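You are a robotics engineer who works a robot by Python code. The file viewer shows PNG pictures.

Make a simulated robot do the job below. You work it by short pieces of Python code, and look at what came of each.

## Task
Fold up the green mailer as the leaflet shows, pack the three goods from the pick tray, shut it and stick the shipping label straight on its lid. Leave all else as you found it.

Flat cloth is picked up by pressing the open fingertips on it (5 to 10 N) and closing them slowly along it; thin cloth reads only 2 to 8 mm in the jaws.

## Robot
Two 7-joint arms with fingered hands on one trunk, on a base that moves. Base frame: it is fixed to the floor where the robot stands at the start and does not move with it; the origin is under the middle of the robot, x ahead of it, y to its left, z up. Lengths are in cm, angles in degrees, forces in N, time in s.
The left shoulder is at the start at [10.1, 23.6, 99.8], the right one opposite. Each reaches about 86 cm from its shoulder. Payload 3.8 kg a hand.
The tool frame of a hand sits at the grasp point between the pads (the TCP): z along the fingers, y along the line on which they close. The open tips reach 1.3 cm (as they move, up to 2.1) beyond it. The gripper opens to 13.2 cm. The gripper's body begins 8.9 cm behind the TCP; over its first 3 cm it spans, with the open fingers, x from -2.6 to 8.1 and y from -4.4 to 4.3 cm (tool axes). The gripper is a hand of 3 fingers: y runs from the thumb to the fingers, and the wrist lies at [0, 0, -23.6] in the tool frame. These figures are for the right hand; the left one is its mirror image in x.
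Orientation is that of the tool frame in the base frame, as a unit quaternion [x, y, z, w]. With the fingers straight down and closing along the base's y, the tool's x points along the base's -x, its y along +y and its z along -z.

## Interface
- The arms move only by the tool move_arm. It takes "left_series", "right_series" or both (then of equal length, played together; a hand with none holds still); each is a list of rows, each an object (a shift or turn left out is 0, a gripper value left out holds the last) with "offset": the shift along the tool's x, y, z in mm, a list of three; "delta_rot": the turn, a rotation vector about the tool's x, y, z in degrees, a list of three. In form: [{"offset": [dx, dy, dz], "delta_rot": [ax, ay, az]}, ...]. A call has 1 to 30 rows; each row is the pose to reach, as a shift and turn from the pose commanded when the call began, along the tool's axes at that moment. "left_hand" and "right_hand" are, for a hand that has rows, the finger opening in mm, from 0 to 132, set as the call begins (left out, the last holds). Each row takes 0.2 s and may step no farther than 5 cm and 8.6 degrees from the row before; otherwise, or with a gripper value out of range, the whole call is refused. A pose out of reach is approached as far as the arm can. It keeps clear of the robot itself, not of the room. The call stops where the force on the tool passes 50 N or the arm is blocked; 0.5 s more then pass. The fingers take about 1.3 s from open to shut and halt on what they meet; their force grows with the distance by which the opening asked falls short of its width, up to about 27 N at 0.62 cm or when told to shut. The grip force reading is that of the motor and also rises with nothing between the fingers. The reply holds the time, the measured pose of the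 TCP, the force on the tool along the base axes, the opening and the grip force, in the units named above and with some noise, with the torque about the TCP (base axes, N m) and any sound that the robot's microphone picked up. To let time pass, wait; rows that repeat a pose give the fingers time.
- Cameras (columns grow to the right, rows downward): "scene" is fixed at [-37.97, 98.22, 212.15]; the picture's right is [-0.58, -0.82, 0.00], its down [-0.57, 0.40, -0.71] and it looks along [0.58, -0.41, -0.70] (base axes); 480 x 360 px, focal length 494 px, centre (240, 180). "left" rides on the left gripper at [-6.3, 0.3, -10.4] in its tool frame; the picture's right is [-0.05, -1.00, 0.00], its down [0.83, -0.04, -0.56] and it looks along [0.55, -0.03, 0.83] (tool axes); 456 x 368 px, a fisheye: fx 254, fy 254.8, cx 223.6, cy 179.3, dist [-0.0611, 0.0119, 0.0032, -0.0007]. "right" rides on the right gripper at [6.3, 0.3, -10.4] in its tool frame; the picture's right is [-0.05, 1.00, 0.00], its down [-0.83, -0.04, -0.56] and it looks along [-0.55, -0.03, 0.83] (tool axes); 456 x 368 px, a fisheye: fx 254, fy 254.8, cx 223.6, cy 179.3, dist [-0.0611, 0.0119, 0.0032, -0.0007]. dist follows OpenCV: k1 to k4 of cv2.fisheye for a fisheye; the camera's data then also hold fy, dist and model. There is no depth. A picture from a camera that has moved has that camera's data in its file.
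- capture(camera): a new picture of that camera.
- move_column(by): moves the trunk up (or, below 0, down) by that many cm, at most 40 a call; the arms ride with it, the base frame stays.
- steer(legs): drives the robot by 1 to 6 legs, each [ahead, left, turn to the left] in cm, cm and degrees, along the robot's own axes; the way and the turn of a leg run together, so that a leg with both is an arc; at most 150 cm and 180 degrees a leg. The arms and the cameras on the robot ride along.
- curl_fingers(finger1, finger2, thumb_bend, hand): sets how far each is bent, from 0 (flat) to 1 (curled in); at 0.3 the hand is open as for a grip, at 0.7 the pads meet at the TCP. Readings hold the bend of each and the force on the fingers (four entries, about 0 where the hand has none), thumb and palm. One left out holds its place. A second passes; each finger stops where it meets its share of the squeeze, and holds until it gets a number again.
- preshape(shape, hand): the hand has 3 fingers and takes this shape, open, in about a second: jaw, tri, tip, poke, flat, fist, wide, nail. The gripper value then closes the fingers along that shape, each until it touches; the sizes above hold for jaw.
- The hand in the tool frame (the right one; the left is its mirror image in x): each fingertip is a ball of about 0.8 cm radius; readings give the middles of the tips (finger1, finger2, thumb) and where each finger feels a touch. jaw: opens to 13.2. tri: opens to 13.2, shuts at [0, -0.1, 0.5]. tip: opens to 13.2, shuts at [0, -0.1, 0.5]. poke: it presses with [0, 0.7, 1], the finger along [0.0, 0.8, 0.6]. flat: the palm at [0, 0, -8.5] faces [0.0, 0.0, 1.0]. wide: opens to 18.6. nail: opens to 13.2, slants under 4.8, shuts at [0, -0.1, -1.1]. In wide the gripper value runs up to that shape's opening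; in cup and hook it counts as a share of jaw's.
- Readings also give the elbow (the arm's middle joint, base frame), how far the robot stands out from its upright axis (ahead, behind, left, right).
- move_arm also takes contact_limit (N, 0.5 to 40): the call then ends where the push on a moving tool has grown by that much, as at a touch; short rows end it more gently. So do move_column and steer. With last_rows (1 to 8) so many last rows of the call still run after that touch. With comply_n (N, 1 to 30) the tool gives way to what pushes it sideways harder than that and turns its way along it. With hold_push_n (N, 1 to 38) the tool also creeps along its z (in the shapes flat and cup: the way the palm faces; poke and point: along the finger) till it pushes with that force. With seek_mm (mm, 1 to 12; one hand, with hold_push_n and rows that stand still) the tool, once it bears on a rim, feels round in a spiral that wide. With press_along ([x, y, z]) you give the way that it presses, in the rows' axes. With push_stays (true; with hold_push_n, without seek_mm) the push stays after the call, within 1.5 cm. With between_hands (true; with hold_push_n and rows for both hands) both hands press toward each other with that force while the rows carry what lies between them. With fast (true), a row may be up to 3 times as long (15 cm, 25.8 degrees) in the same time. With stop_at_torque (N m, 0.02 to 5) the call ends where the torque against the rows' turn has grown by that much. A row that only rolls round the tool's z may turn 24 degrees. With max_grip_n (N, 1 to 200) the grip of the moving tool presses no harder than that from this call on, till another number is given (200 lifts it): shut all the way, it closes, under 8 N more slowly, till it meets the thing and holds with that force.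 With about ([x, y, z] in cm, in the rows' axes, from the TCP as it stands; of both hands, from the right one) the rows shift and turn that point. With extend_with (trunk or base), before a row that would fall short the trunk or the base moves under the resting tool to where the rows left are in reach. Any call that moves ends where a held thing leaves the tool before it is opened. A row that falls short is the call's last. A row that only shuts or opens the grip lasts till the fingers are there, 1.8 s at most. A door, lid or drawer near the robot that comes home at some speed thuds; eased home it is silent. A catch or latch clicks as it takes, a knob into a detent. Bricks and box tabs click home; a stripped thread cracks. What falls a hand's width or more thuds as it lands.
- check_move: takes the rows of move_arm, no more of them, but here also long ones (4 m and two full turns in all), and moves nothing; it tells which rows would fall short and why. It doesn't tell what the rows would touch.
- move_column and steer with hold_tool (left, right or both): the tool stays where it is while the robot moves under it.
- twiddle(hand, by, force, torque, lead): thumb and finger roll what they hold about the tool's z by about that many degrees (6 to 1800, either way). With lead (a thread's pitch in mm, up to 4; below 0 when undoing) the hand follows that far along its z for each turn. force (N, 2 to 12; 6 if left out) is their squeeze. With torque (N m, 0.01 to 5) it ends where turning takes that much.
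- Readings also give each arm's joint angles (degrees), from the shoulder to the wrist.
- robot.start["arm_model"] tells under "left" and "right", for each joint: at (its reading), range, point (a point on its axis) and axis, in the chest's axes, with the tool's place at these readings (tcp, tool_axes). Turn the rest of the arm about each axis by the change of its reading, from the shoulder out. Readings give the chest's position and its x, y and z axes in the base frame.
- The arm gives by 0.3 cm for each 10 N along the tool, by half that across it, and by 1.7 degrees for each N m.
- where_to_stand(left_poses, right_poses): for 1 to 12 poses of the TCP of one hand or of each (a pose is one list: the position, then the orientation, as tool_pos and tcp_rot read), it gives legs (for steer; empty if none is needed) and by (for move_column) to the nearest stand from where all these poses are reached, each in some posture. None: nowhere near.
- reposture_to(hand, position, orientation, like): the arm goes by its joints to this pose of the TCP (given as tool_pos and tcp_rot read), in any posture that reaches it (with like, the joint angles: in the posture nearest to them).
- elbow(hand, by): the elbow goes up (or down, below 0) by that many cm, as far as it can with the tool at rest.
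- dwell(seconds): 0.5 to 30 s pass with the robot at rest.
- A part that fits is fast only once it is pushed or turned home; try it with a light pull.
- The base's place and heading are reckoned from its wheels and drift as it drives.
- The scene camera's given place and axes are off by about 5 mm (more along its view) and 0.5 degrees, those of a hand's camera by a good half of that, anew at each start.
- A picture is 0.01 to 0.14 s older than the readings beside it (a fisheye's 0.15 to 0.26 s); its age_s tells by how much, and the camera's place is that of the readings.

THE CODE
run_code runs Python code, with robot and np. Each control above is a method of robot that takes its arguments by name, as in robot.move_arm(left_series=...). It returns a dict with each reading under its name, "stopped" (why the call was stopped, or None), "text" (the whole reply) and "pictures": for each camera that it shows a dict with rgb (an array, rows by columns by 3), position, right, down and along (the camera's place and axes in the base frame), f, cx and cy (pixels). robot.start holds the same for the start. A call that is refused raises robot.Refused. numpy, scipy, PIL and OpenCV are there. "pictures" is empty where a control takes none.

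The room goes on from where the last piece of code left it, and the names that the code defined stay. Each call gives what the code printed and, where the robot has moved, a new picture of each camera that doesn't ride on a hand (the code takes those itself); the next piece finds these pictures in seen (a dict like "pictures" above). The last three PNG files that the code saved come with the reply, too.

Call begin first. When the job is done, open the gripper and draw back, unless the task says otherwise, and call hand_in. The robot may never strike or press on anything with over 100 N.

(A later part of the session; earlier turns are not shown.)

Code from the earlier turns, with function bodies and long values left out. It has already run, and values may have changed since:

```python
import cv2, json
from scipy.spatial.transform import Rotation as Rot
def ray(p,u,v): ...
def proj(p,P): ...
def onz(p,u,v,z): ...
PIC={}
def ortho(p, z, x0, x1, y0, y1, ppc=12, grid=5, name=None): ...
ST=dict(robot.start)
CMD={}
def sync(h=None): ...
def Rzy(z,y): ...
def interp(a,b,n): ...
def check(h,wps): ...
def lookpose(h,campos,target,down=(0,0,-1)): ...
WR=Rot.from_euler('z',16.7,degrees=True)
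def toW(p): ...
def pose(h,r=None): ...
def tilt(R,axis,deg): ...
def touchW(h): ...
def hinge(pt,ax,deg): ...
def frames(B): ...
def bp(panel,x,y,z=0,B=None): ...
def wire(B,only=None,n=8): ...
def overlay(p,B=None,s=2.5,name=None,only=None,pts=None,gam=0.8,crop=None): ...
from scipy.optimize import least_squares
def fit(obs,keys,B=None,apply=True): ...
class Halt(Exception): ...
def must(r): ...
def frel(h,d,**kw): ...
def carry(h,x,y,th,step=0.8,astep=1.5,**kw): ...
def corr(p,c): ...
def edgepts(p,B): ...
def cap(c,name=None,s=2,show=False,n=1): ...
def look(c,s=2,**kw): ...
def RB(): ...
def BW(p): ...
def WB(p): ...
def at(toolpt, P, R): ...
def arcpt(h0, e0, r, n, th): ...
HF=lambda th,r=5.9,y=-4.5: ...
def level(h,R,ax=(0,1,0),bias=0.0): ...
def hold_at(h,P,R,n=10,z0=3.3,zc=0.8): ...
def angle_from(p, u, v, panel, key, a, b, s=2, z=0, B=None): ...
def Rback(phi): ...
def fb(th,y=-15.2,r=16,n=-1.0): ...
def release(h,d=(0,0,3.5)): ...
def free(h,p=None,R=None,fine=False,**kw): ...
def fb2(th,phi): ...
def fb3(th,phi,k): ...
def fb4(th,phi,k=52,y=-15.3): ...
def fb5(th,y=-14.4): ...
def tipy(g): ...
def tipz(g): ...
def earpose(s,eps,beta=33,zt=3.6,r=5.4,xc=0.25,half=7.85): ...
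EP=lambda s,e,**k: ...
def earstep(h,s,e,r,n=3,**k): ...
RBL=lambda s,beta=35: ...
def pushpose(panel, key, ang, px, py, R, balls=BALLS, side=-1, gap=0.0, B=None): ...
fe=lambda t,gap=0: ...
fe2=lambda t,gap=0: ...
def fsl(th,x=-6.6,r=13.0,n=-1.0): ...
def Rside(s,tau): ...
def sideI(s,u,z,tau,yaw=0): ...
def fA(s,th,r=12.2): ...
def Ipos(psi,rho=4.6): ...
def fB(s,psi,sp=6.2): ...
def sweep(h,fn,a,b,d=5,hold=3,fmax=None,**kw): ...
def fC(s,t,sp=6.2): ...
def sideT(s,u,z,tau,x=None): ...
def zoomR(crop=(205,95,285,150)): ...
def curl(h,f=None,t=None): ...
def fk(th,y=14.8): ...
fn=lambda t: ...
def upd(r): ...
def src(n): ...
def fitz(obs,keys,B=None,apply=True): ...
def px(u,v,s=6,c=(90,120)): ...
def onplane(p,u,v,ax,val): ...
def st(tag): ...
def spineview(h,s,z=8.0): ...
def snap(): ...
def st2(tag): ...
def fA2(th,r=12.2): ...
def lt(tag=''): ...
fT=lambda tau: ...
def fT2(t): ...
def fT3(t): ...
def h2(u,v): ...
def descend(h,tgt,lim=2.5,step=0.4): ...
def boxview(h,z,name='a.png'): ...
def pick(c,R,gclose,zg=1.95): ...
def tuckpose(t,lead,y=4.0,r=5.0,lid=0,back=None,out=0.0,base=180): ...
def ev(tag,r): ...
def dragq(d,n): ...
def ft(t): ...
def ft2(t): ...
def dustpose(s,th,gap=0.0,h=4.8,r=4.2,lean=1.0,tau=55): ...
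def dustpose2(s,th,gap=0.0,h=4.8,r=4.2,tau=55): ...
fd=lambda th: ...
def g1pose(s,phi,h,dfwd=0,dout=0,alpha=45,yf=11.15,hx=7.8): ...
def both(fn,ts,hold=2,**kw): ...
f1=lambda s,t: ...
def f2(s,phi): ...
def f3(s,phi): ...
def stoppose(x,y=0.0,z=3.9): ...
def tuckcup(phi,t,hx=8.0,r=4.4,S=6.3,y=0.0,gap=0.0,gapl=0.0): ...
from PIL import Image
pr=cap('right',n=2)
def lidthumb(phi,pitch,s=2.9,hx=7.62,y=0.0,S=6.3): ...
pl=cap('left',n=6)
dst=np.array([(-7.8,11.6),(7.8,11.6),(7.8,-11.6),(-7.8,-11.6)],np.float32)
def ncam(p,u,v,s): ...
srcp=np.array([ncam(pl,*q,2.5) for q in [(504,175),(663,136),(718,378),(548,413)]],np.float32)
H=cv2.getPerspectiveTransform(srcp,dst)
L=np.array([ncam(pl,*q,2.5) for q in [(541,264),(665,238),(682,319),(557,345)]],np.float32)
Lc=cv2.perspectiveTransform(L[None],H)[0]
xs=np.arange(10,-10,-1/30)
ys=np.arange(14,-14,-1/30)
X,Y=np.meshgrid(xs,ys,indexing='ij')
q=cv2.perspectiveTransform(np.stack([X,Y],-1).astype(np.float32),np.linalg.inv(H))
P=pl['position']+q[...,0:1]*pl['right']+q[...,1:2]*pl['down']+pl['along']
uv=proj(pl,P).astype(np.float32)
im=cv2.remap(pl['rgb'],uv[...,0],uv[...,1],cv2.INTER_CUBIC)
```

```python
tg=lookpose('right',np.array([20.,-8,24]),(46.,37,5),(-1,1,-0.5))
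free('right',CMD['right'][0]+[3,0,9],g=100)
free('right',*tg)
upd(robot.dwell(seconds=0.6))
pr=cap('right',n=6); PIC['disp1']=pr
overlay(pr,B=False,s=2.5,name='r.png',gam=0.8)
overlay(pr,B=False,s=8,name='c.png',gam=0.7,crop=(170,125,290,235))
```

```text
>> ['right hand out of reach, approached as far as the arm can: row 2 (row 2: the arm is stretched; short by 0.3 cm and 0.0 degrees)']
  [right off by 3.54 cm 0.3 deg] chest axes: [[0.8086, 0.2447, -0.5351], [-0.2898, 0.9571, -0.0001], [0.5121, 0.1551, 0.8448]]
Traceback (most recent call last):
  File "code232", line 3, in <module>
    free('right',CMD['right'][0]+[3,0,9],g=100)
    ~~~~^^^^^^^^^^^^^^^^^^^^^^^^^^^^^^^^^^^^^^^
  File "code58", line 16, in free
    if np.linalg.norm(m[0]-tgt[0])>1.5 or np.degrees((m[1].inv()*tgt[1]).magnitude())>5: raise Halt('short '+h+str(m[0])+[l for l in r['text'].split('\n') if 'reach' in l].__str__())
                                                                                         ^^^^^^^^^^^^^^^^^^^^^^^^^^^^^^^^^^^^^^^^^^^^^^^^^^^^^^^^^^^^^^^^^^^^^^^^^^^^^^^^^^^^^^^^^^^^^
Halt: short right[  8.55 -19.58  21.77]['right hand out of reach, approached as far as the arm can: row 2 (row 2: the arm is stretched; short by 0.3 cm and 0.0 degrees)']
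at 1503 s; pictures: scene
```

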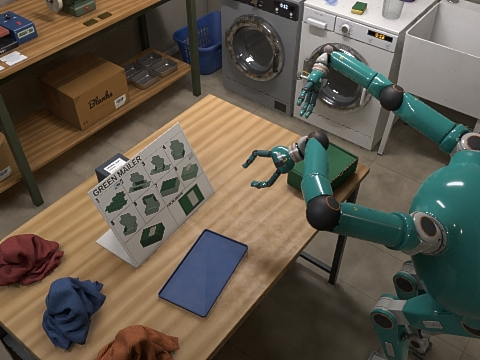

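```python
sync('right')
mid=(np.array([12.,-12,22]),interp(CMD['right'],tg,2)[0][1])
check('right',[mid,tg])
free('right',*mid); free('right',*tg)
upd(robot.dwell(seconds=0.6))
pr=cap('right',n=6); PIC['disp1']=pr
overlay(pr,B=False,s=2.5,name='r.png',gam=0.8)
overlay(pr,B=False,s=8,name='c.png',gam=0.7,crop=(170,125,290,235))
```

```text
every row is in reach
right fingertips at the last pose, as now bent (base frame): [[85.5, 14.1, 95.3], [83.9, 15.5, 94.2], [82.3, 19.6, 105.1]]
at 1508 s; pictures: scene, r.png, c.png
```

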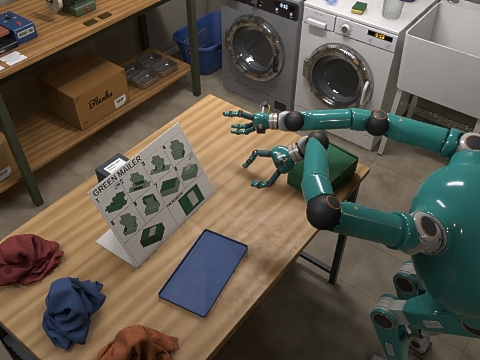

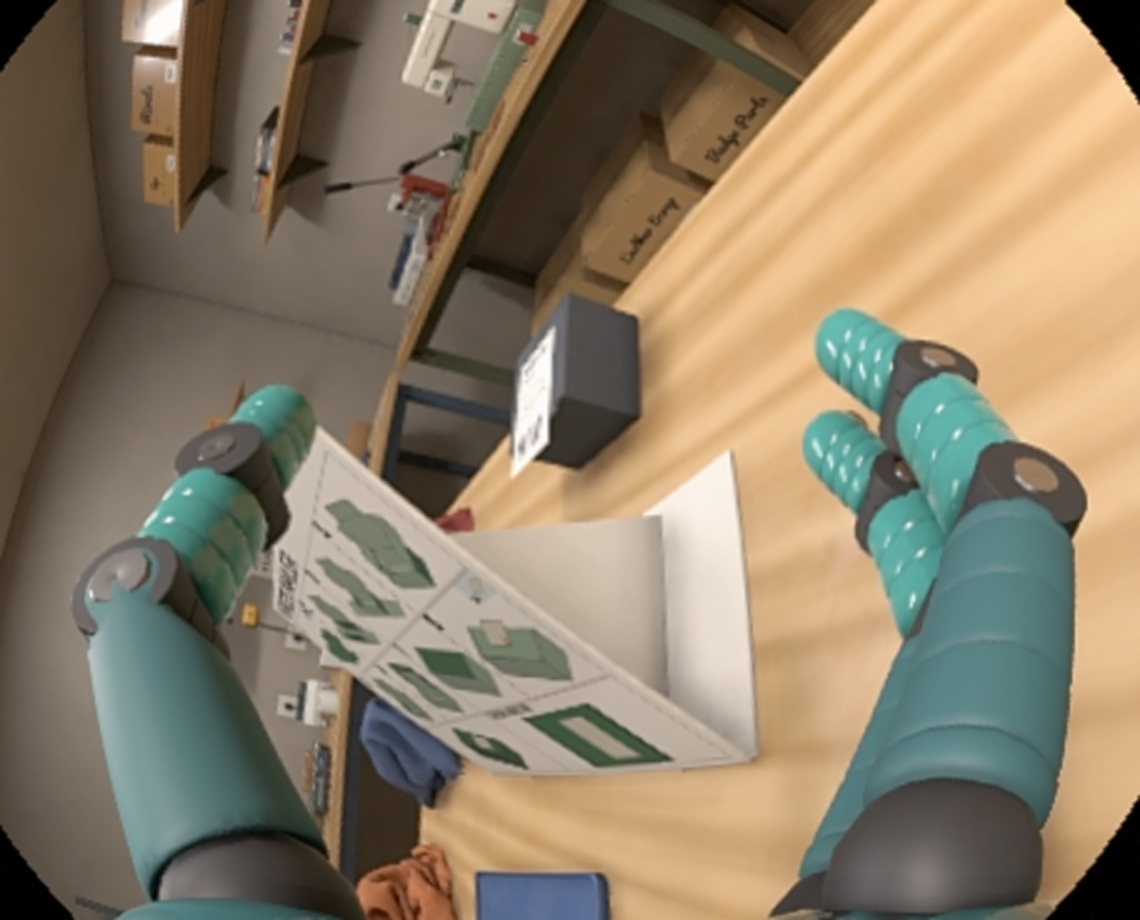

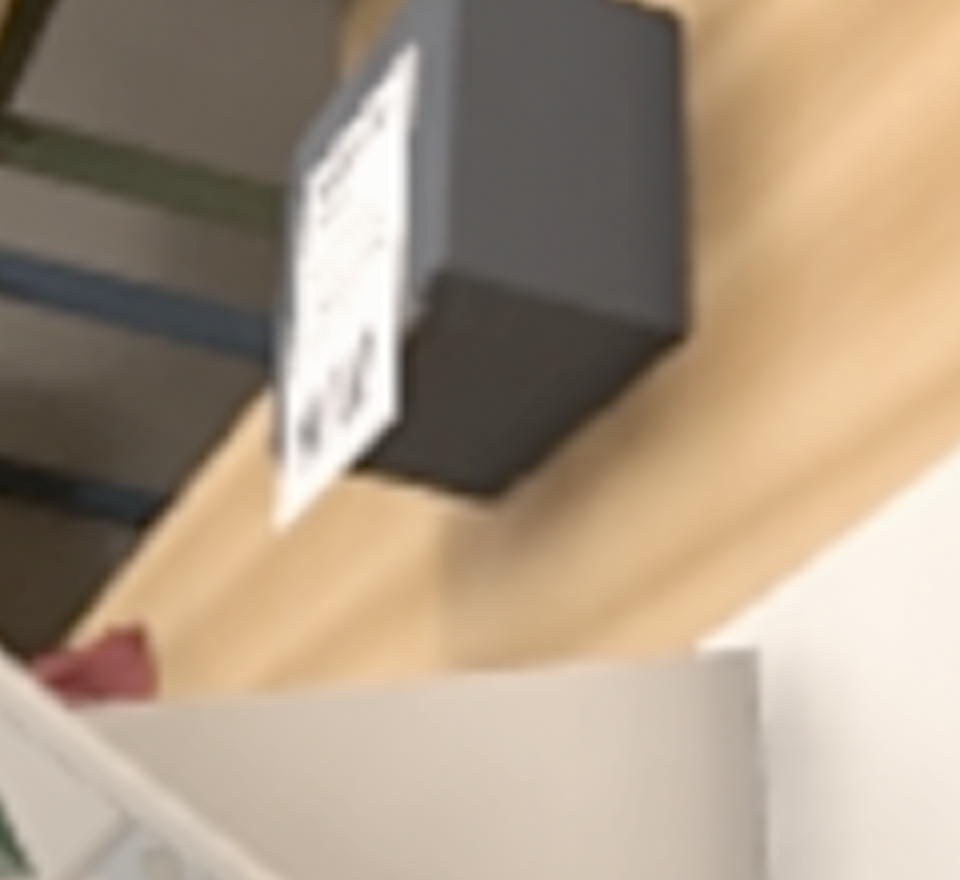

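```python
def n25(u,v,s=2.5,o=(0,0)): return ((u+0.5)/s-0.5+o[0],(v+0.5)/s-0.5+o[1])
for nm,q in [('far-right bot',(638,317)),('near-right bot',(640,418)),('near-left bot',(578,468)),('foot back right',(731,453)),('foot front right',(756,760)),('strut back bot',(662,516))]:
    print(nm,onz(pr,*n25(*q),0.05).round(1))
A=onz(pr,*n25(640,418),0.05)
for z in np.arange(6,10.1,0.5): print(z,n25(566,397),proj(pr,[A[0],A[1],z]).round(1))
ps=cap('scene',n=6)
overlay(ps,B=False,s=16,name='s.png',crop=(85,140,145,190),gam=0.8)
```

```text
far-right bot [58.1 31.1  0.1]
near-right bot [47.5 31.4  0.1]
near-left bot [47.9 43.2  0.1]
foot back right [39.2 20.2  0.1]
foot front right [20.1 19.1  0.1]
strut back bot [37.8 28.5  0.1]
6.0 (226.1, 158.5) [229.8 159.6]
6.5 (226.1, 158.5) [227.5 158.9]
7.0 (226.1, 158.5) [225.2 158.3]
7.5 (226.1, 158.5) [222.9 157.7]
8.0 (226.1, 158.5) [220.6 157. ]
8.5 (226.1, 158.5) [218.2 156.4]
9.0 (226.1, 158.5) [215.8 155.7]
9.5 (226.1, 158.5) [213.5 155.1]
10.0 (226.1, 158.5) [211.1 154.4]
at 1508 s; pictures: s.png
```

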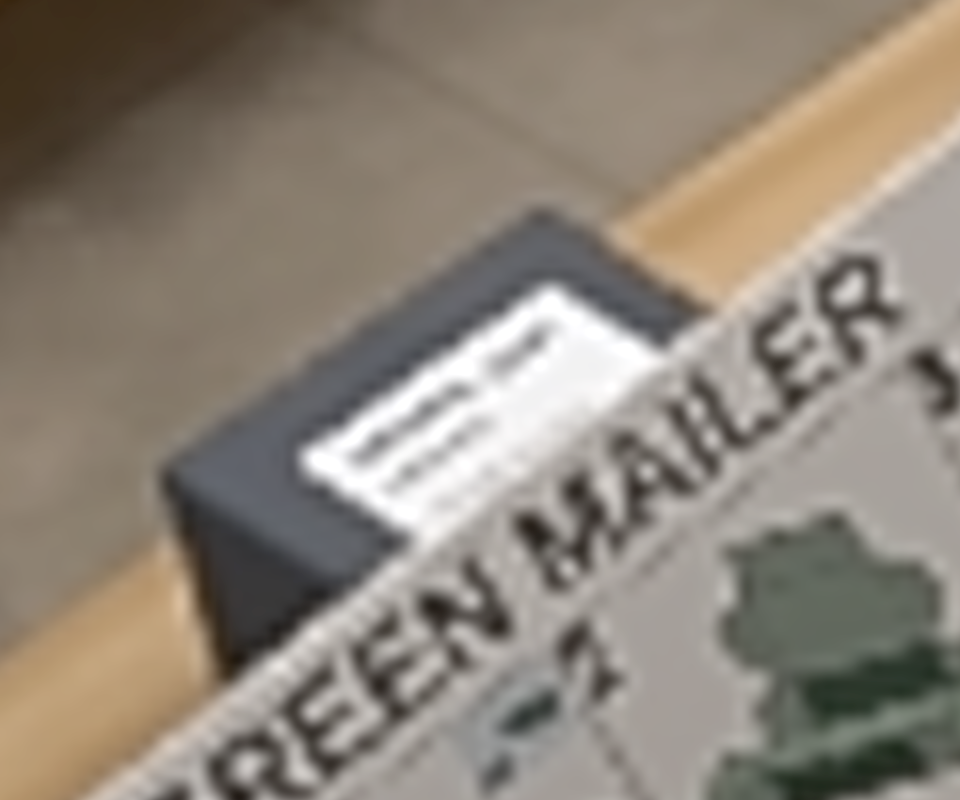

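```python
free('right',np.array([10.,-22,24]),CMD['right'][1])
for cp,tgp,dn in [((-15,-55,30),(-30,-85,-80),(0,1,0)),((-15,-55,30),(-30,-85,-80),(1,0,0)),((-15,-55,30),(-30,-85,-80),(-1,0,0)),((-15,-55,30),(-30,-85,-80),(0,-1,0))]:
    tg=lookpose('right',np.array(cp,float),tgp,dn)
    print(dn,tg[0].round(1),tg[1].apply([0,0,1]).round(2),tg[1].apply([0,1,0]).round(2),np.degrees((CMD['right'][1].inv()*tg[1]).magnitude())); check('right',[tg])
```

```text
(0, 1, 0) [-16.6 -58.7  18.5] [-0.09 -0.75 -0.65] [-0.98 -0.03  0.17] 108.17809522299183
right hand would fall short: row 1 (row 1: joint 1, 6 at its end (1 is at the shoulder); short by 4.4 cm and 10.0 degrees; another posture of the arm reaches the last pose; with extend_with the robot looks for a place from which the rows are in reach)
right fingertips at the last pose, as now bent (base frame): [[54.7, -56.1, 100.1], [53.8, -54.8, 98.4], [65.1, -51.7, 97.3]]
(1, 0, 0) [-17.1 -58.1  18.4] [-0.66 -0.2  -0.73] [-0.04  0.97 -0.23] 168.62871766543338
right hand would fall short: row 1 (row 1: joint 1, 6 at its end (1 is at the shoulder); short by 5.2 cm and 19.0 degrees; another posture of the arm reaches the last pose; with extend_with the robot looks for a place from which the rows are in reach)
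right fingertips at the last pose, as now bent (base frame): [[56.0, -48.0, 97.6], [57.8, -47.6, 96.0], [60.6, -58.5, 99.6]]
(-1, 0, 0) [-16.1 -58.2  18.3] [ 0.44 -0.24 -0.87] [ 0.05 -0.96  0.29] 87.97298283062226
every row is in reach
right fingertips at the last pose, as now bent (base frame): [[63.0, -57.4, 100.1], [61.1, -58.5, 99.1], [58.3, -47.4, 96.4]]
(0, -1, 0) [-16.6 -57.7  18.2] [-0.13  0.32 -0.94] [ 0.99  0.05 -0.12] 129.27385311677534
every row is in reach
right fingertips at the last pose, as now bent (base frame): [[64.2, -49.2, 97.6], [65.0, -51.4, 96.8], [53.7, -54.2, 98.6]]
at 1510 s; pictures: scene
```

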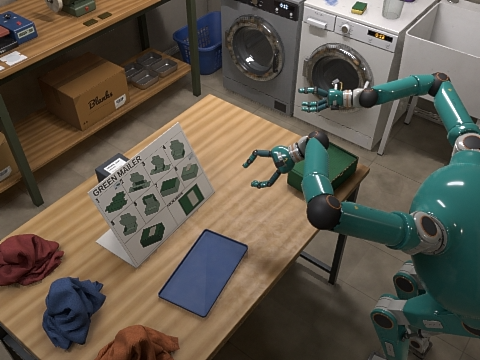

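```python
tg=lookpose('right',np.array((-15,-55,33.),float),(-20,-85,-80),(-1,0,0))
free('right',np.array([-2.,-42,26]),interp(CMD['right'],tg,2)[0][1],g=130)
free('right',*tg)
upd(robot.dwell(seconds=0.6))
pf=cap('right',n=3); PIC['floor1']=pf
overlay(pf,B=False,s=2,name='r.png',gam=0.7)
im=ortho(pf,-80,-140,140,-170,30,ppc=3.5,grid=20); Image.fromarray((255*(im/255.)**0.7).astype(np.uint8)).save('o.png')
```

```text
at 1514 s; pictures: scene, r.png, o.png
```

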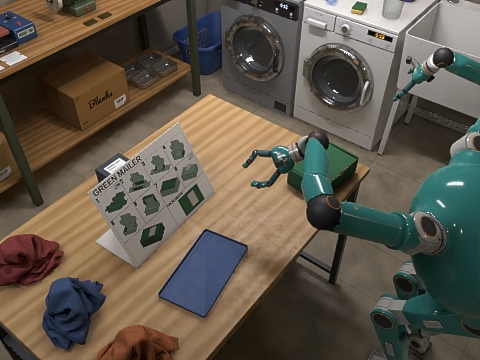

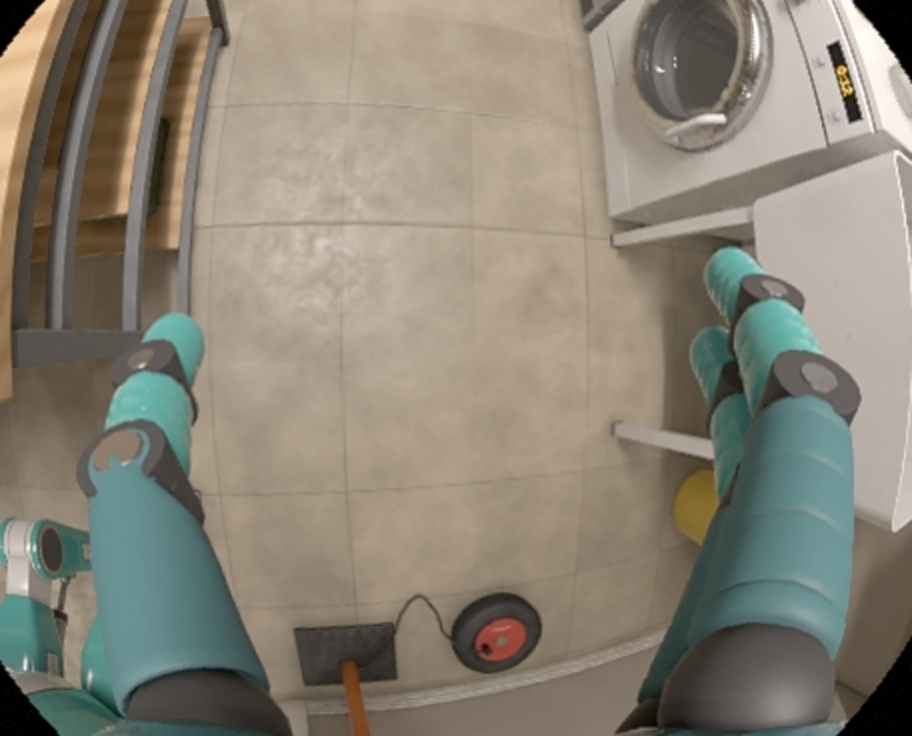

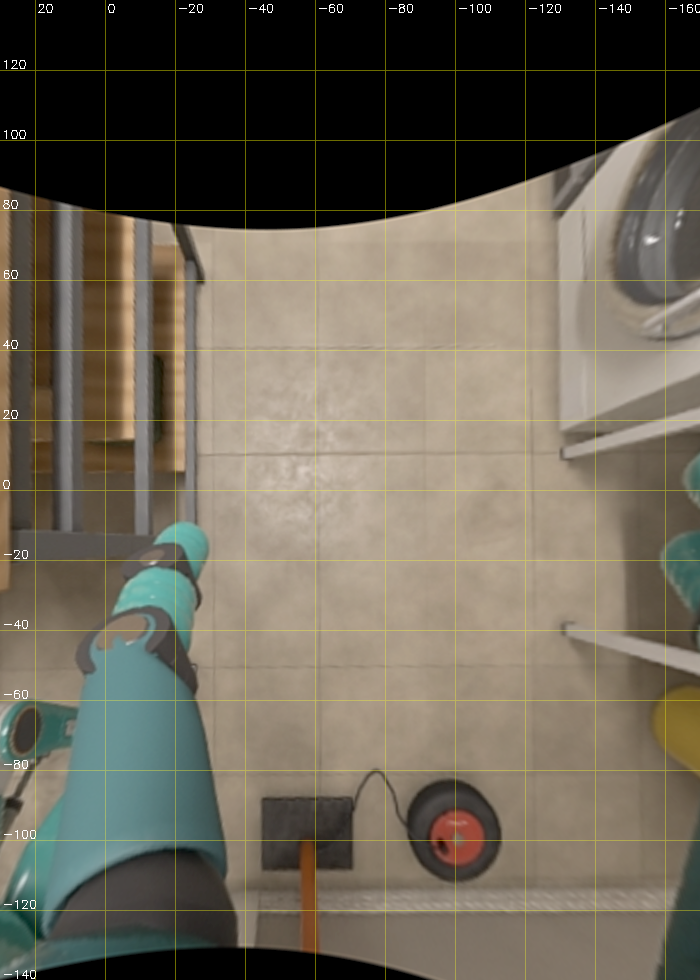

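```python
best=None
for cp,tgp,dn in [((-25,-62,25),(-60,-25,-70),(-1,0,0)),((-25,-62,25),(-60,-25,-70),(-1,-1,0)),((-25,-62,25),(-60,-25,-70),(0,-1,0)),((-20,-62,25),(-50,-30,-70),(-1,-1,0))]:
    tg=lookpose('right',np.array(cp,float),tgp,dn)
    print(dn,tg[0].round(1),tg[1].apply([0,0,1]).round(2),tg[1].apply([0,1,0]).round(2),np.degrees((CMD['right'][1].inv()*tg[1]).magnitude())); check('right',[tg])
```

```text
(-1, 0, 0) [-28.5 -57.8  14.1] [ 0.25  0.35 -0.9 ] [ 0.05 -0.94 -0.35] 39.62035728664355
every row is in reach
right fingertips at the last pose, as now bent (base frame): [[51.5, -61.8, 91.5], [49.3, -62.4, 90.9], [45.7, -49.1, 96.3]]
(-1, -1, 0) [-28.6 -57.5  14.3] [ 0.12  0.67 -0.73] [ 0.66 -0.6  -0.45] 61.2919580358012
every row is in reach
right fingertips at the last pose, as now bent (base frame): [[54.4, -57.3, 91.4], [53.0, -58.8, 90.1], [41.8, -52.4, 97.2]]
(0, -1, 0) [-28.9 -57.4  14.4] [-0.2   0.81 -0.56] [ 0.95  0.03 -0.31] 96.22392145745887
every row is in reach
right fingertips at the last pose, as now bent (base frame): [[53.9, -52.2, 92.9], [53.8, -53.7, 91.1], [40.6, -57.5, 96.5]]
(-1, -1, 0) [-23.1 -58.   14. ] [ 0.15  0.64 -0.75] [ 0.68 -0.62 -0.39] 59.14437173933652
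every row is in reach
right fingertips at the last pose, as now bent (base frame): [[59.9, -56.3, 91.4], [58.5, -57.8, 90.2], [47.0, -51.2, 96.5]]
at 1514 s; pictures: scene
```

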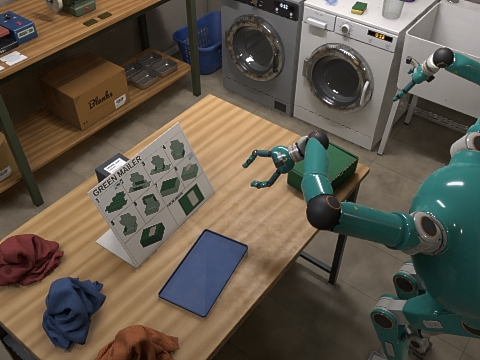

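```python
tg=lookpose('right',np.array((-20,-64,25),float),(-48,-25,-70),(-1,-1,0))
free('right',*tg)
upd(robot.dwell(seconds=0.6))
pf=cap('right',n=3); PIC['floor2']=pf
overlay(pf,B=False,s=2.5,name='r.png',gam=0.7)
im=ortho(pf,-78,-120,10,-90,40,ppc=6,grid=10); Image.fromarray((255*(im/255.)**0.7).astype(np.uint8)).save('o.png')
```

```text
at 1516 s; pictures: scene, r.png, o.png
```

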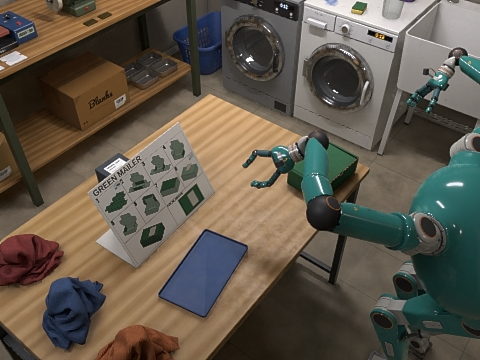

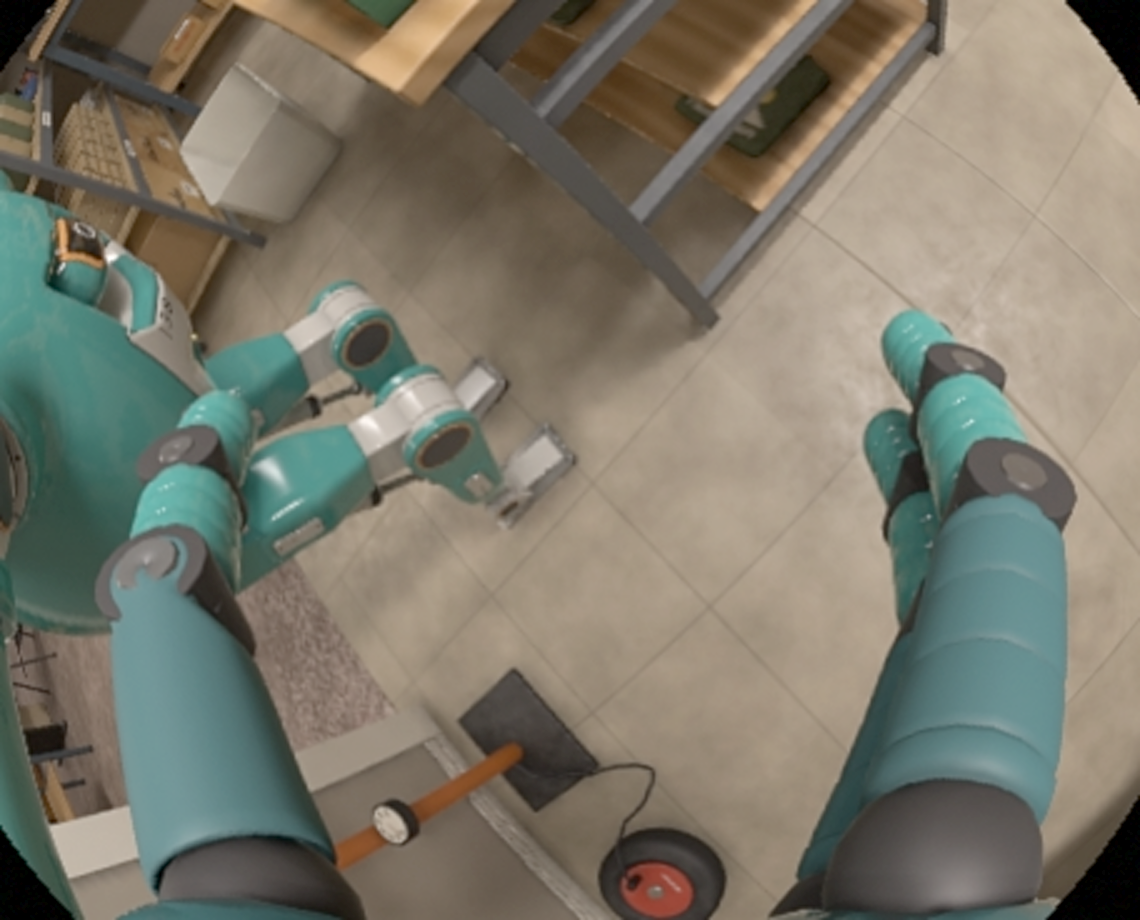

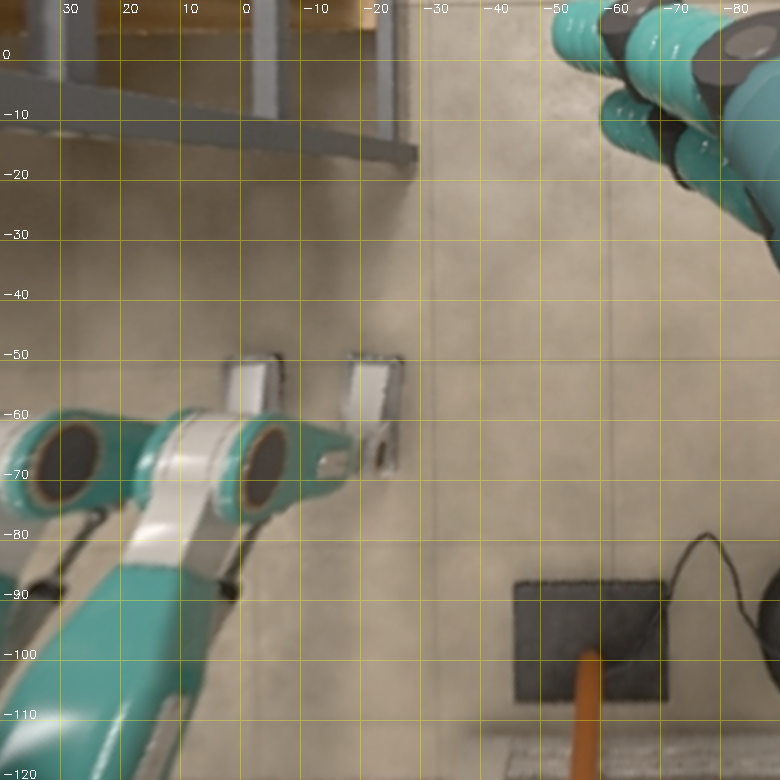

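```python
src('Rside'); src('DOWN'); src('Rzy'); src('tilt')
print(CMD['left'][0],CMD['left'][1].as_matrix().round(2),ST['left_joint angles'])
print(CMD['right'][0],CMD['right'][1].as_matrix().round(2),ST['right_joint angles'])
for k,v in robot.start['arm_model']['left'].items(): print(k,v)
```

```text
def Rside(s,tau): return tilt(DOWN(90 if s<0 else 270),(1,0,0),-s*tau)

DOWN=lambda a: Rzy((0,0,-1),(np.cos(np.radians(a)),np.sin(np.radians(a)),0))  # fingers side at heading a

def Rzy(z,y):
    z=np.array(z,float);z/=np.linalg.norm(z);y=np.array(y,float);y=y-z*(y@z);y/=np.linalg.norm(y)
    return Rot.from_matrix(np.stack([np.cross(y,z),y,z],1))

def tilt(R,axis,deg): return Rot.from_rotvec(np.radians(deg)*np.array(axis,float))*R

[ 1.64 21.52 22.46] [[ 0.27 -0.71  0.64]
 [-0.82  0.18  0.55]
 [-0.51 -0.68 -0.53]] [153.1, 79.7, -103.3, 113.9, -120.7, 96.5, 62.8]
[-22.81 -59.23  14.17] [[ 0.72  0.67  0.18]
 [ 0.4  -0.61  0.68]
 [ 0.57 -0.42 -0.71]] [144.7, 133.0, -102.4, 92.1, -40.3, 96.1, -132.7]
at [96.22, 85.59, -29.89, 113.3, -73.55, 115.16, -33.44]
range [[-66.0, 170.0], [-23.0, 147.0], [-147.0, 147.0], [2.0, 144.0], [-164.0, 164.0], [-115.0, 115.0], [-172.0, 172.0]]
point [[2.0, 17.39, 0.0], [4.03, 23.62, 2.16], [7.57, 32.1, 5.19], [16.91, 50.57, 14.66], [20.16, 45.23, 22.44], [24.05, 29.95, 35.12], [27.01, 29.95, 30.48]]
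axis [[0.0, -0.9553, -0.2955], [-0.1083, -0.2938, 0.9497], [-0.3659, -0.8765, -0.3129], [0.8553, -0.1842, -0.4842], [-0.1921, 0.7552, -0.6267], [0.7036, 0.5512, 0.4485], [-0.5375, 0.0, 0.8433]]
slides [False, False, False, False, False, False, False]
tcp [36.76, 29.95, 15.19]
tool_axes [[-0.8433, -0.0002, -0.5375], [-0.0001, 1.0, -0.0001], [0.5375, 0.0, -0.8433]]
at 1516 s; pictures: none, as the robot has not moved
```

```python
RL0=Rzy((1,0,0),(0,0,1))
RL1=Rzy((1,0,-0.2),(0,0.33,-0.94))
wl=[(np.array([3.,10,26]),RL1),(np.array([4.,8,27]),tilt(RL0,(1,0,0),-100)),(np.array([4.,8,27]),tilt(RL0,(1,0,0),-50)),(np.array([4.,8,27]),RL0),(np.array([4.,8,27]),tilt(RL0,(1,0,0),45))]
check('left',wl)
RR0=Rzy((0.7,0.15,-0.7),(0,-1,0))
wr=[(np.array([-14.,-50,24]),interp(CMD['right'],(CMD['right'][0],RR0),2)[0][1]),(np.array([-4.,-32,24]),RR0)]
check('right',wr)
```

```text
left hand would fall short: row 2, 3, 4, 5 (row 2: joint 5 at its end (1 is at the shoulder); short by 0.4 cm and 11.0 degrees; another posture of the arm reaches the last pose; with extend_with the robot looks for a place from which the rows are in reach)
left fingertips at the last pose, as now bent (base frame): [[61.3, 13.7, 108.5], [60.8, 15.4, 110.2], [59.6, 18.8, 104.9]]
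every row is in reach
right fingertips at the last pose, as now bent (base frame): [[67.9, -30.4, 103.8], [66.3, -30.9, 102.1], [61.4, -17.1, 104.5]]
at 1516 s; pictures: scene
```

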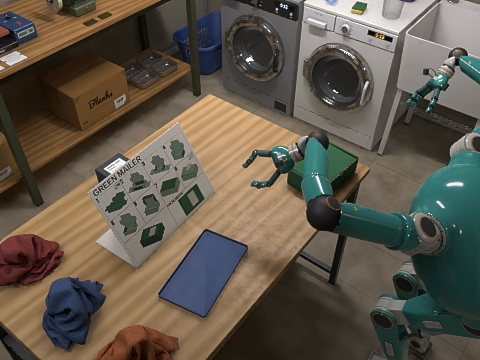

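```python
for w in wr: free('right',*w)
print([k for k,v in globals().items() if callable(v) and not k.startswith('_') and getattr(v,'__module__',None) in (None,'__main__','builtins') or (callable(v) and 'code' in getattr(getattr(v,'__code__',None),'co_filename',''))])
print(ST['chest position'],ST['chest axes'],ST['robot x, y, heading'],ST['stands out'])
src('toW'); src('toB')
```

```text
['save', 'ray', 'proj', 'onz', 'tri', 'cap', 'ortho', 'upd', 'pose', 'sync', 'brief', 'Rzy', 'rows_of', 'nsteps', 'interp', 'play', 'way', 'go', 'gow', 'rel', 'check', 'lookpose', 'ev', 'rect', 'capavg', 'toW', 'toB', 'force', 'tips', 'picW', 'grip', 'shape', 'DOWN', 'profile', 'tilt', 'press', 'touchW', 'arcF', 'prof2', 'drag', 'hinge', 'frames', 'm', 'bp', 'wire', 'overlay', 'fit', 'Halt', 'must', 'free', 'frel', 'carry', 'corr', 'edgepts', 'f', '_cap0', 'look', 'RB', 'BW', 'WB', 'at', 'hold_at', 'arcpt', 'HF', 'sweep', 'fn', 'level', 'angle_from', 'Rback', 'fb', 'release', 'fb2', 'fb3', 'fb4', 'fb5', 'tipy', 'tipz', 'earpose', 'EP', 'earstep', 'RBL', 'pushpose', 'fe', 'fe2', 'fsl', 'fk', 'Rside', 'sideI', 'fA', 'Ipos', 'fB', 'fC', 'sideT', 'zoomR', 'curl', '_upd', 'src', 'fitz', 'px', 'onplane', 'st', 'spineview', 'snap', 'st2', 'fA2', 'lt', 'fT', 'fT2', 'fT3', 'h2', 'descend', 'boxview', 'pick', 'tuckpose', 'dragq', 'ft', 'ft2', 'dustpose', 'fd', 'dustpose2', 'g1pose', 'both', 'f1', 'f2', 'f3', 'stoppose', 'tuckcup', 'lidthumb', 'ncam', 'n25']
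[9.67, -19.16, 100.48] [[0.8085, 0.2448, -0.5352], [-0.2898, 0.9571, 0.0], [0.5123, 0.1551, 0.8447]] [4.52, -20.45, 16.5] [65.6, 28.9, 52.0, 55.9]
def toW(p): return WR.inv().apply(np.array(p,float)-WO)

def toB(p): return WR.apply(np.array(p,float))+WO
at 1520 s; pictures: scene
```

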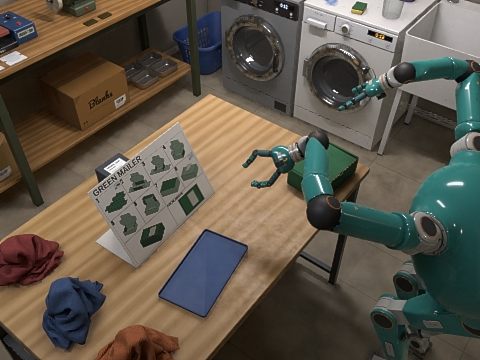

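```python
AM=robot.start['arm_model']
def afk(h,q):
    m=AM[h]; R=Rot.identity(); t=np.zeros(3); pts=[]
    for i in range(7):
        a=np.array(m['axis'][i]); c=np.array(m['point'][i]); pts.append(R.apply(c)+t)
        Ri=Rot.from_rotvec(a*np.radians(q[i]-m['at'][i]))
        t=R.apply(c-Ri.apply(c))+t; R=R*Ri
    return R.apply(m['tcp'])+t, R*Rot.from_matrix(np.array(m['tool_axes']).T), np.array(pts)
def chestW(stand=None):
    P=toW(ST['chest position']); R=WR.inv()*Rot.from_matrix(np.array(ST['chest axes']).T)
    if stand is None: return P,R
    x,y,hd=ST['robot x, y, heading']; A=toW([x,y,80]); h0=hd-16.7
    Q=Rot.from_euler('z',stand[2]-h0,degrees=True)
    return Q.apply(P-A)+[stand[0],stand[1],0],Q*R
def fkW(h,q,stand=None):
    P,R=chestW(stand); p,r,pts=afk(h,q); return R.apply(p)+P,R*r,R.apply(pts)+P
for h in ('left','right'):
    p,r,pts=fkW(h,ST[h+'_joint angles']); print(p,pose(h)[0],np.degrees((r.inv()*pose(h)[1]).magnitude()),pts[3],toW(ST[h+'_elbow']))
def ik(h,p,R,stand=None,seeds=12,q0=None,rs=np.random.RandomState(0)):
    rg=np.array(AM[h]['range']); mid=rg.mean(1); hw=(rg[:,1]-rg[:,0])/2; out=[]
    P,C=chestW(stand); pl_=C.inv().apply(np.array(p)-P); Rl=C.inv()*R
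    def f(q):
        a,b,_=afk(h,q); return np.r_[(a-pl_),np.degrees((b.inv()*Rl).as_rotvec())*0.5,0.5*((q-mid)/hw)**3]
    for k in range(seeds if q0 is None else 1):
        s=rs.uniform(rg[:,0]*0.8+mid*0.2,rg[:,1]*0.8+mid*0.2) if q0 is None else np.clip(q0,rg[:,0]+.1,rg[:,1]-.1)
        r=least_squares(f,s,bounds=(rg[:,0],rg[:,1]),max_nfev=60)
        if np.linalg.norm(r.fun[:6])<0.4 and not any(np.abs(r.x-o).max()<25 for o in out): out.append(r.x)
    return out
def showik(h,p,R,stand,**kw):
    rg=np.array(AM[h]['range'])
    for q in ik(h,p,R,stand,**kw):
        print('  ',q.round(0),'margin',np.minimum(q-rg[:,0],rg[:,1]-q).min().round(0),'elbow',fkW(h,q,stand)[2][3].round(0))
RG=Rzy((0,1,0),(0,0,1))
import time; t0=time.time()
for stand in [(58,-60,60),(66,-58,90)]:
    print(stand); showik('left',(45.8,36,7),RG,stand,seeds=8)
print(time.time()-t0)
```

```text
[ 1.55 21.49 22.65] [ 1.6  21.41 22.58] 0.03267860451651586 [-30.81  32.96  36.48] [-30.75  33.15  36.49]
[ -4.14 -32.07  24.14] [ -4.04 -32.05  24.  ] 0.1324664084014466 [-34.98 -61.    33.98] [-34.79 -61.03  34.13]
(58, -60, 60)
   [ 63.  40.  18.  70. -20. -27.  41.] margin 63.0 elbow [ 38. -15.  -1.]
   [ 62.  60. -12.  70. -24. -36.  79.] margin 68.0 elbow [ 31. -13.   5.]
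   [ 68.  29.  35.  70. -11. -24.  11.] margin 52.0 elbow [ 44. -16.  -2.]
(66, -58, 90)
   [100.  23. -15.  21. -77.  -9. 107.] margin 19.0 elbow [ 43. -17.  11.]
   [ 103.   11.   50.   23.   87.   -5. -122.] margin 21.0 elbow [ 46. -17.  11.]
   [101.  16.  22.  21.  43.   2. -49.] margin 19.0 elbow [ 45. -17.  11.]
3.86899471282959
at 1520 s; pictures: none, as the robot has not moved
```

```python
def ike(h,p,R,stand=None,ez=25,seeds=8,q0=None,rs=np.random.RandomState(1)):
    rg=np.array(AM[h]['range']); mid=rg.mean(1); hw=(rg[:,1]-rg[:,0])/2; out=[]
    P,C=chestW(stand); pl_=C.inv().apply(np.array(p)-P); Rl=C.inv()*R
    def f(q):
        a,b,pts=afk(h,q); return np.r_[(a-pl_),np.degrees((b.inv()*Rl).as_rotvec())*0.5,0.2*((q-mid)/hw)**5,0.1*((C.apply(pts[3])+P)[2]-ez)]
    for k in range(seeds if q0 is None else 1):
        s=rs.uniform(rg[:,0]*0.8+mid*0.2,rg[:,1]*0.8+mid*0.2) if q0 is None else np.clip(q0,rg[:,0]+.1,rg[:,1]-.1)
        r=least_squares(f,s,bounds=(rg[:,0],rg[:,1]),max_nfev=50)
        if np.linalg.norm(r.fun[:6])<0.4 and not any(np.abs(r.x-o).max()<25 for o in out): out.append(r.x)
    for q in out: print('  ',q.round(0),'margin',np.minimum(q-rg[:,0],rg[:,1]-q).min().round(0),'elbow',fkW(h,q,stand)[2][3].round(0))
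    return out
for stand in [(58,-62,60)]:
    print(stand); ike('left',(45.8,36,7),RG,stand,ez=22)
for stand in [(0,-84,90),(12,-80,90)]:
    print(stand); ike('left',(-11,-16,13),tilt(RG,(0,1,0),30),stand,ez=25)
```

```text
(58, -62, 60)
   [ 110.   75. -112.   63.  -13.  -45.  139.] margin 33.0 elbow [ 34. -11.  22.]
   [ 124.   30.  142.   63.   21.  -41. -143.] margin 5.0 elbow [ 55. -12.  21.]
   [100.  77. -92.  63. 164.  43. -50.] margin 0.0 elbow [ 32. -11.  19.]
(0, -84, 90)
   [ 123.   59. -101.  117.   -4.  -84.   84.] margin 27.0 elbow [-38. -45.  25.]
   [ 63. -23.  15. 115. -19. -45. -45.] margin 0.0 elbow [ -7. -63.  -5.]
   [ 61.   6.  -7. 115. 155.  57. 172.] margin 0.0 elbow [-21. -58.  -8.]
(12, -80, 90)
   [115.  83. -98. 130. -14. -75.  84.] margin 14.0 elbow [-36. -50.  25.]
   [ 67. -23.  37. 129.   7. -60. -69.] margin 0.0 elbow [  4. -57.  -5.]
at 1520 s; pictures: none, as the robot has not moved
```

```python
def standW():
    x,y,hd=ST['robot x, y, heading']; return np.r_[toW([x,y,80])[:2],hd-16.7].round(2)
def drive(legs,**kw):
    r=upd(robot.steer(legs=legs,**kw)); sync('left'); sync('right')
    print('stand',standW(),'stopped',r['stopped'],ST['stands out'],[l for l in r['text'].split('\n') if 'sound' in l or 'heard' in l]); return r
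r=upd(robot.elbow(hand='right',by=-18)); sync('right'); print(toW(ST['right_elbow']),ST['stands out'],r['stopped'])
drive([[9,0,0],[0,-53,0]])
pf=cap('right',n=1); overlay(pf,B=False,s=2,name='r.png',gam=0.7)
```

```text
[-23.45 -53.94  17.09] [65.6, 28.9, 52.0, 50.0] None
stand [-50.57 -64.79   0.2 ] stopped None [65.6, 28.9, 51.9, 50.1] []
at 1528 s; pictures: scene, r.png
```

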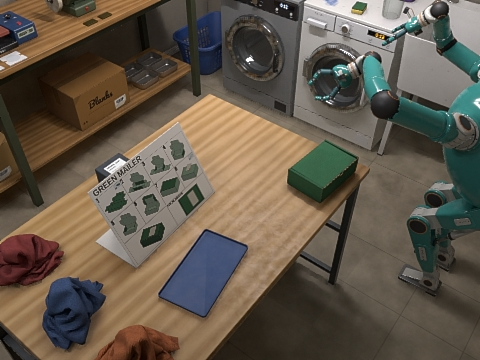

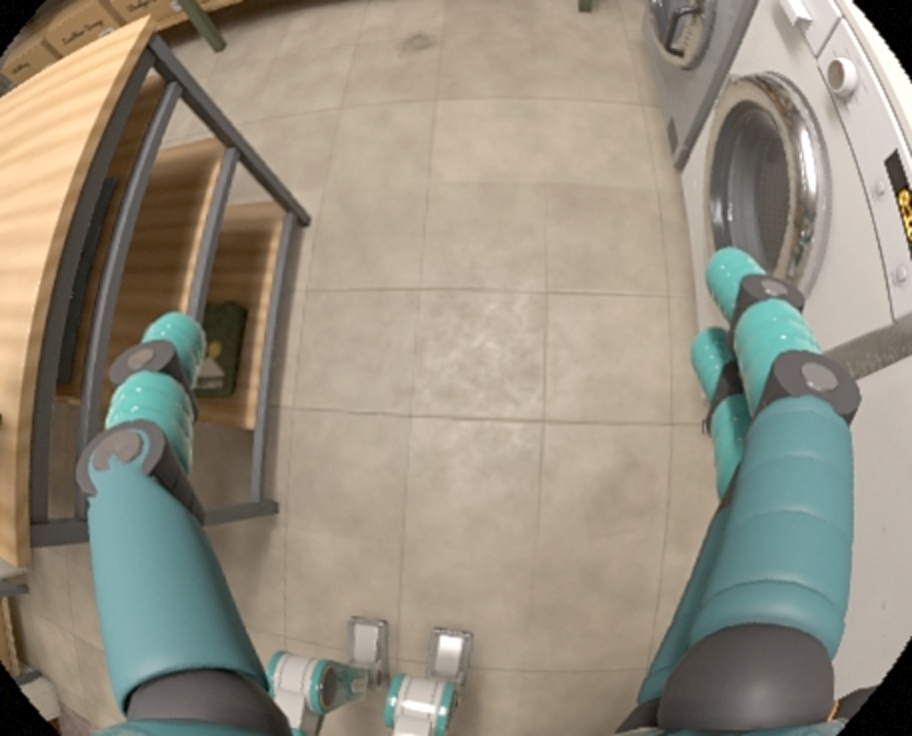

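```python
drive([[108,1,0]])
drive([[0,0,60]])
print(pose('left')[0],pose('right')[0])
pl=cap('left',n=2); overlay(pl,B=False,s=2,name='l.png',gam=0.8)
```

```text
stand [ 56.92 -62.85   0.6 ] stopped None [65.5, 28.9, 52.0, 50.0] []
stand [ 57.1  -63.15  59.6 ] stopped None [65.6, 28.9, 52.0, 50.0] []
[59.28  7.05 22.57] [102.69 -24.65  24.09]
at 1536 s; pictures: scene, l.png
```

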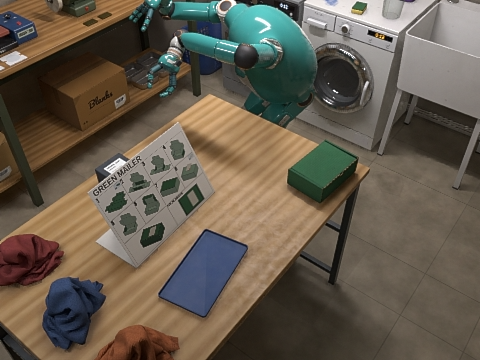

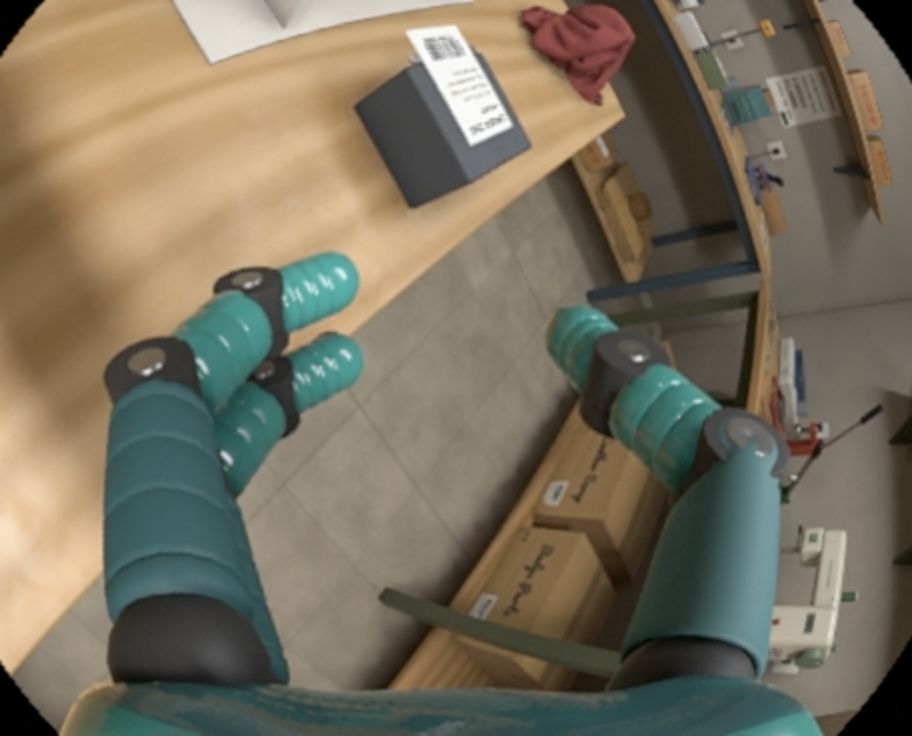

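```python
PIC['disp2']=pl
for cp in [(52,24,26),(50,20,24)]:
  for dn in [(1,0,0),(1,-1,0),(0,-1,0),(1,1,0)]:
    tg=lookpose('left',np.array(cp,float),(50.,36,7),dn)
    print(cp,dn,tg[0].round(1),tg[1].apply([0,0,1]).round(2),tg[1].apply([0,1,0]).round(2)); check('left',[tg])
```

```text
(52, 24, 26) (1, 0, 0) [50.4 30.4 15.8] [-0.63  0.42 -0.66] [-0.04 -0.86 -0.51]
left hand would fall short: row 1 (row 1: the arm is stretched; short by 4.3 cm and 7.0 degrees; no clear posture reaches the last pose from here; it does with the base 20.0 cm ahead and 0.0 to the left; it does with the tool turned by [20.0, 15.0, -17.0] degrees about the base axes; with extend_with the robot looks for a place from which the rows are in reach)
left fingertips at the last pose, as now bent (base frame): [[97.5, 48.5, 94.6], [99.1, 49.7, 93.2], [97.1, 54.3, 97.2]]
(52, 24, 26) (1, -1, 0) [50.5 30.7 16. ] [-0.49  0.74 -0.47] [-0.69 -0.65 -0.31]
every row is in reach
left fingertips at the last pose, as now bent (base frame): [[95.6, 49.6, 95.8], [96.9, 49.6, 93.8], [99.3, 54.7, 96.8]]
(52, 24, 26) (0, -1, 0) [51.  30.9 16. ] [-0.04  0.91 -0.41] [-0.99  0.02  0.15]
every row is in reach
left fingertips at the last pose, as now bent (base frame): [[95.4, 52.3, 97.4], [95.3, 51.3, 95.2], [101.4, 53.3, 95.4]]
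(52, 24, 26) (1, 1, 0) [50.5 30.2 15.6] [-0.5   0.13 -0.85] [ 0.6  -0.67 -0.45]
left hand would fall short: row 1 (row 1: the arm is stretched; short by 8.0 cm and 24.0 degrees; no clear posture reaches the last pose from here; it does with the base 20.0 cm ahead and 0.0 to the left; with extend_with the robot looks for a place from which the rows are in reach)
left fingertips at the last pose, as now bent (base frame): [[99.9, 48.8, 94.1], [100.8, 50.9, 93.5], [95.6, 52.8, 96.7]]
(50, 20, 24) (1, 0, 0) [49.5 28.3 15.2] [-0.56  0.57 -0.6 ] [-0.04 -0.75 -0.67]
every row is in reach
left fingertips at the last pose, as now bent (base frame): [[97.1, 46.5, 93.3], [98.8, 47.9, 92.3], [96.9, 51.7, 97.0]]
(50, 20, 24) (1, -1, 0) [49.6 28.6 15.4] [-0.45  0.81 -0.38] [-0.62 -0.59 -0.52]
every row is in reach
left fingertips at the last pose, as now bent (base frame): [[95.4, 47.3, 94.5], [96.9, 47.8, 92.7], [98.9, 52.1, 96.9]]
(50, 20, 24) (0, -1, 0) [50.  28.7 15.5] [ 0.    0.97 -0.23] [-1.    0.01  0.05]
every row is in reach
left fingertips at the last pose, as now bent (base frame): [[95.0, 49.7, 96.7], [95.0, 49.1, 94.4], [101.1, 51.0, 95.3]]
(50, 20, 24) (1, 1, 0) [49.6 28.1 14.9] [-0.45  0.33 -0.83] [ 0.55 -0.62 -0.55]
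left hand would fall short: row 1 (row 1: the arm is stretched; short by 3.4 cm and 10.0 degrees; no clear posture reaches the last pose from here; it does with the base 10.0 cm ahead and 0.0 to the left; it does with the tool turned by [25.0, 9.0, -14.0] degrees about the base axes; with extend_with the robot looks for a place from which the rows are in reach)
left fingertips at the last pose, as now bent (base frame): [[99.3, 46.8, 92.9], [100.4, 48.9, 92.7], [95.4, 50.6, 96.4]]
at 1536 s; pictures: scene
```

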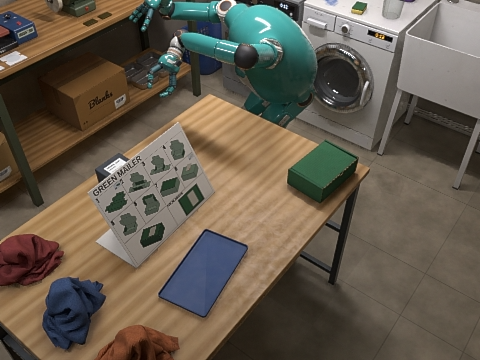

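```python
tg=lookpose('left',np.array((51,26,26.),float),(50.5,33,7),(0,-1,0))
print(tg[0],tg[1].as_matrix().round(2))
free('left',np.array([54.,18,22]),interp(CMD['left'],tg,2)[0][1],g=70)
free('left',*tg,fine=True)
upd(robot.dwell(seconds=0.6))
pl=cap('left',n=6); PIC['disp3']=pl
overlay(pl,B=False,s=2.5,name='l.png',gam=0.9)
print(ST['left_joint angles'])
```

```text
[50.71 30.69 14.78] [[-0.07 -1.   -0.01]
 [-0.59  0.03  0.81]
 [-0.81  0.07 -0.59]]
[135.9, 79.0, -109.7, 66.4, -112.4, 48.3, -32.6]
at 1542 s; pictures: scene, l.png
```

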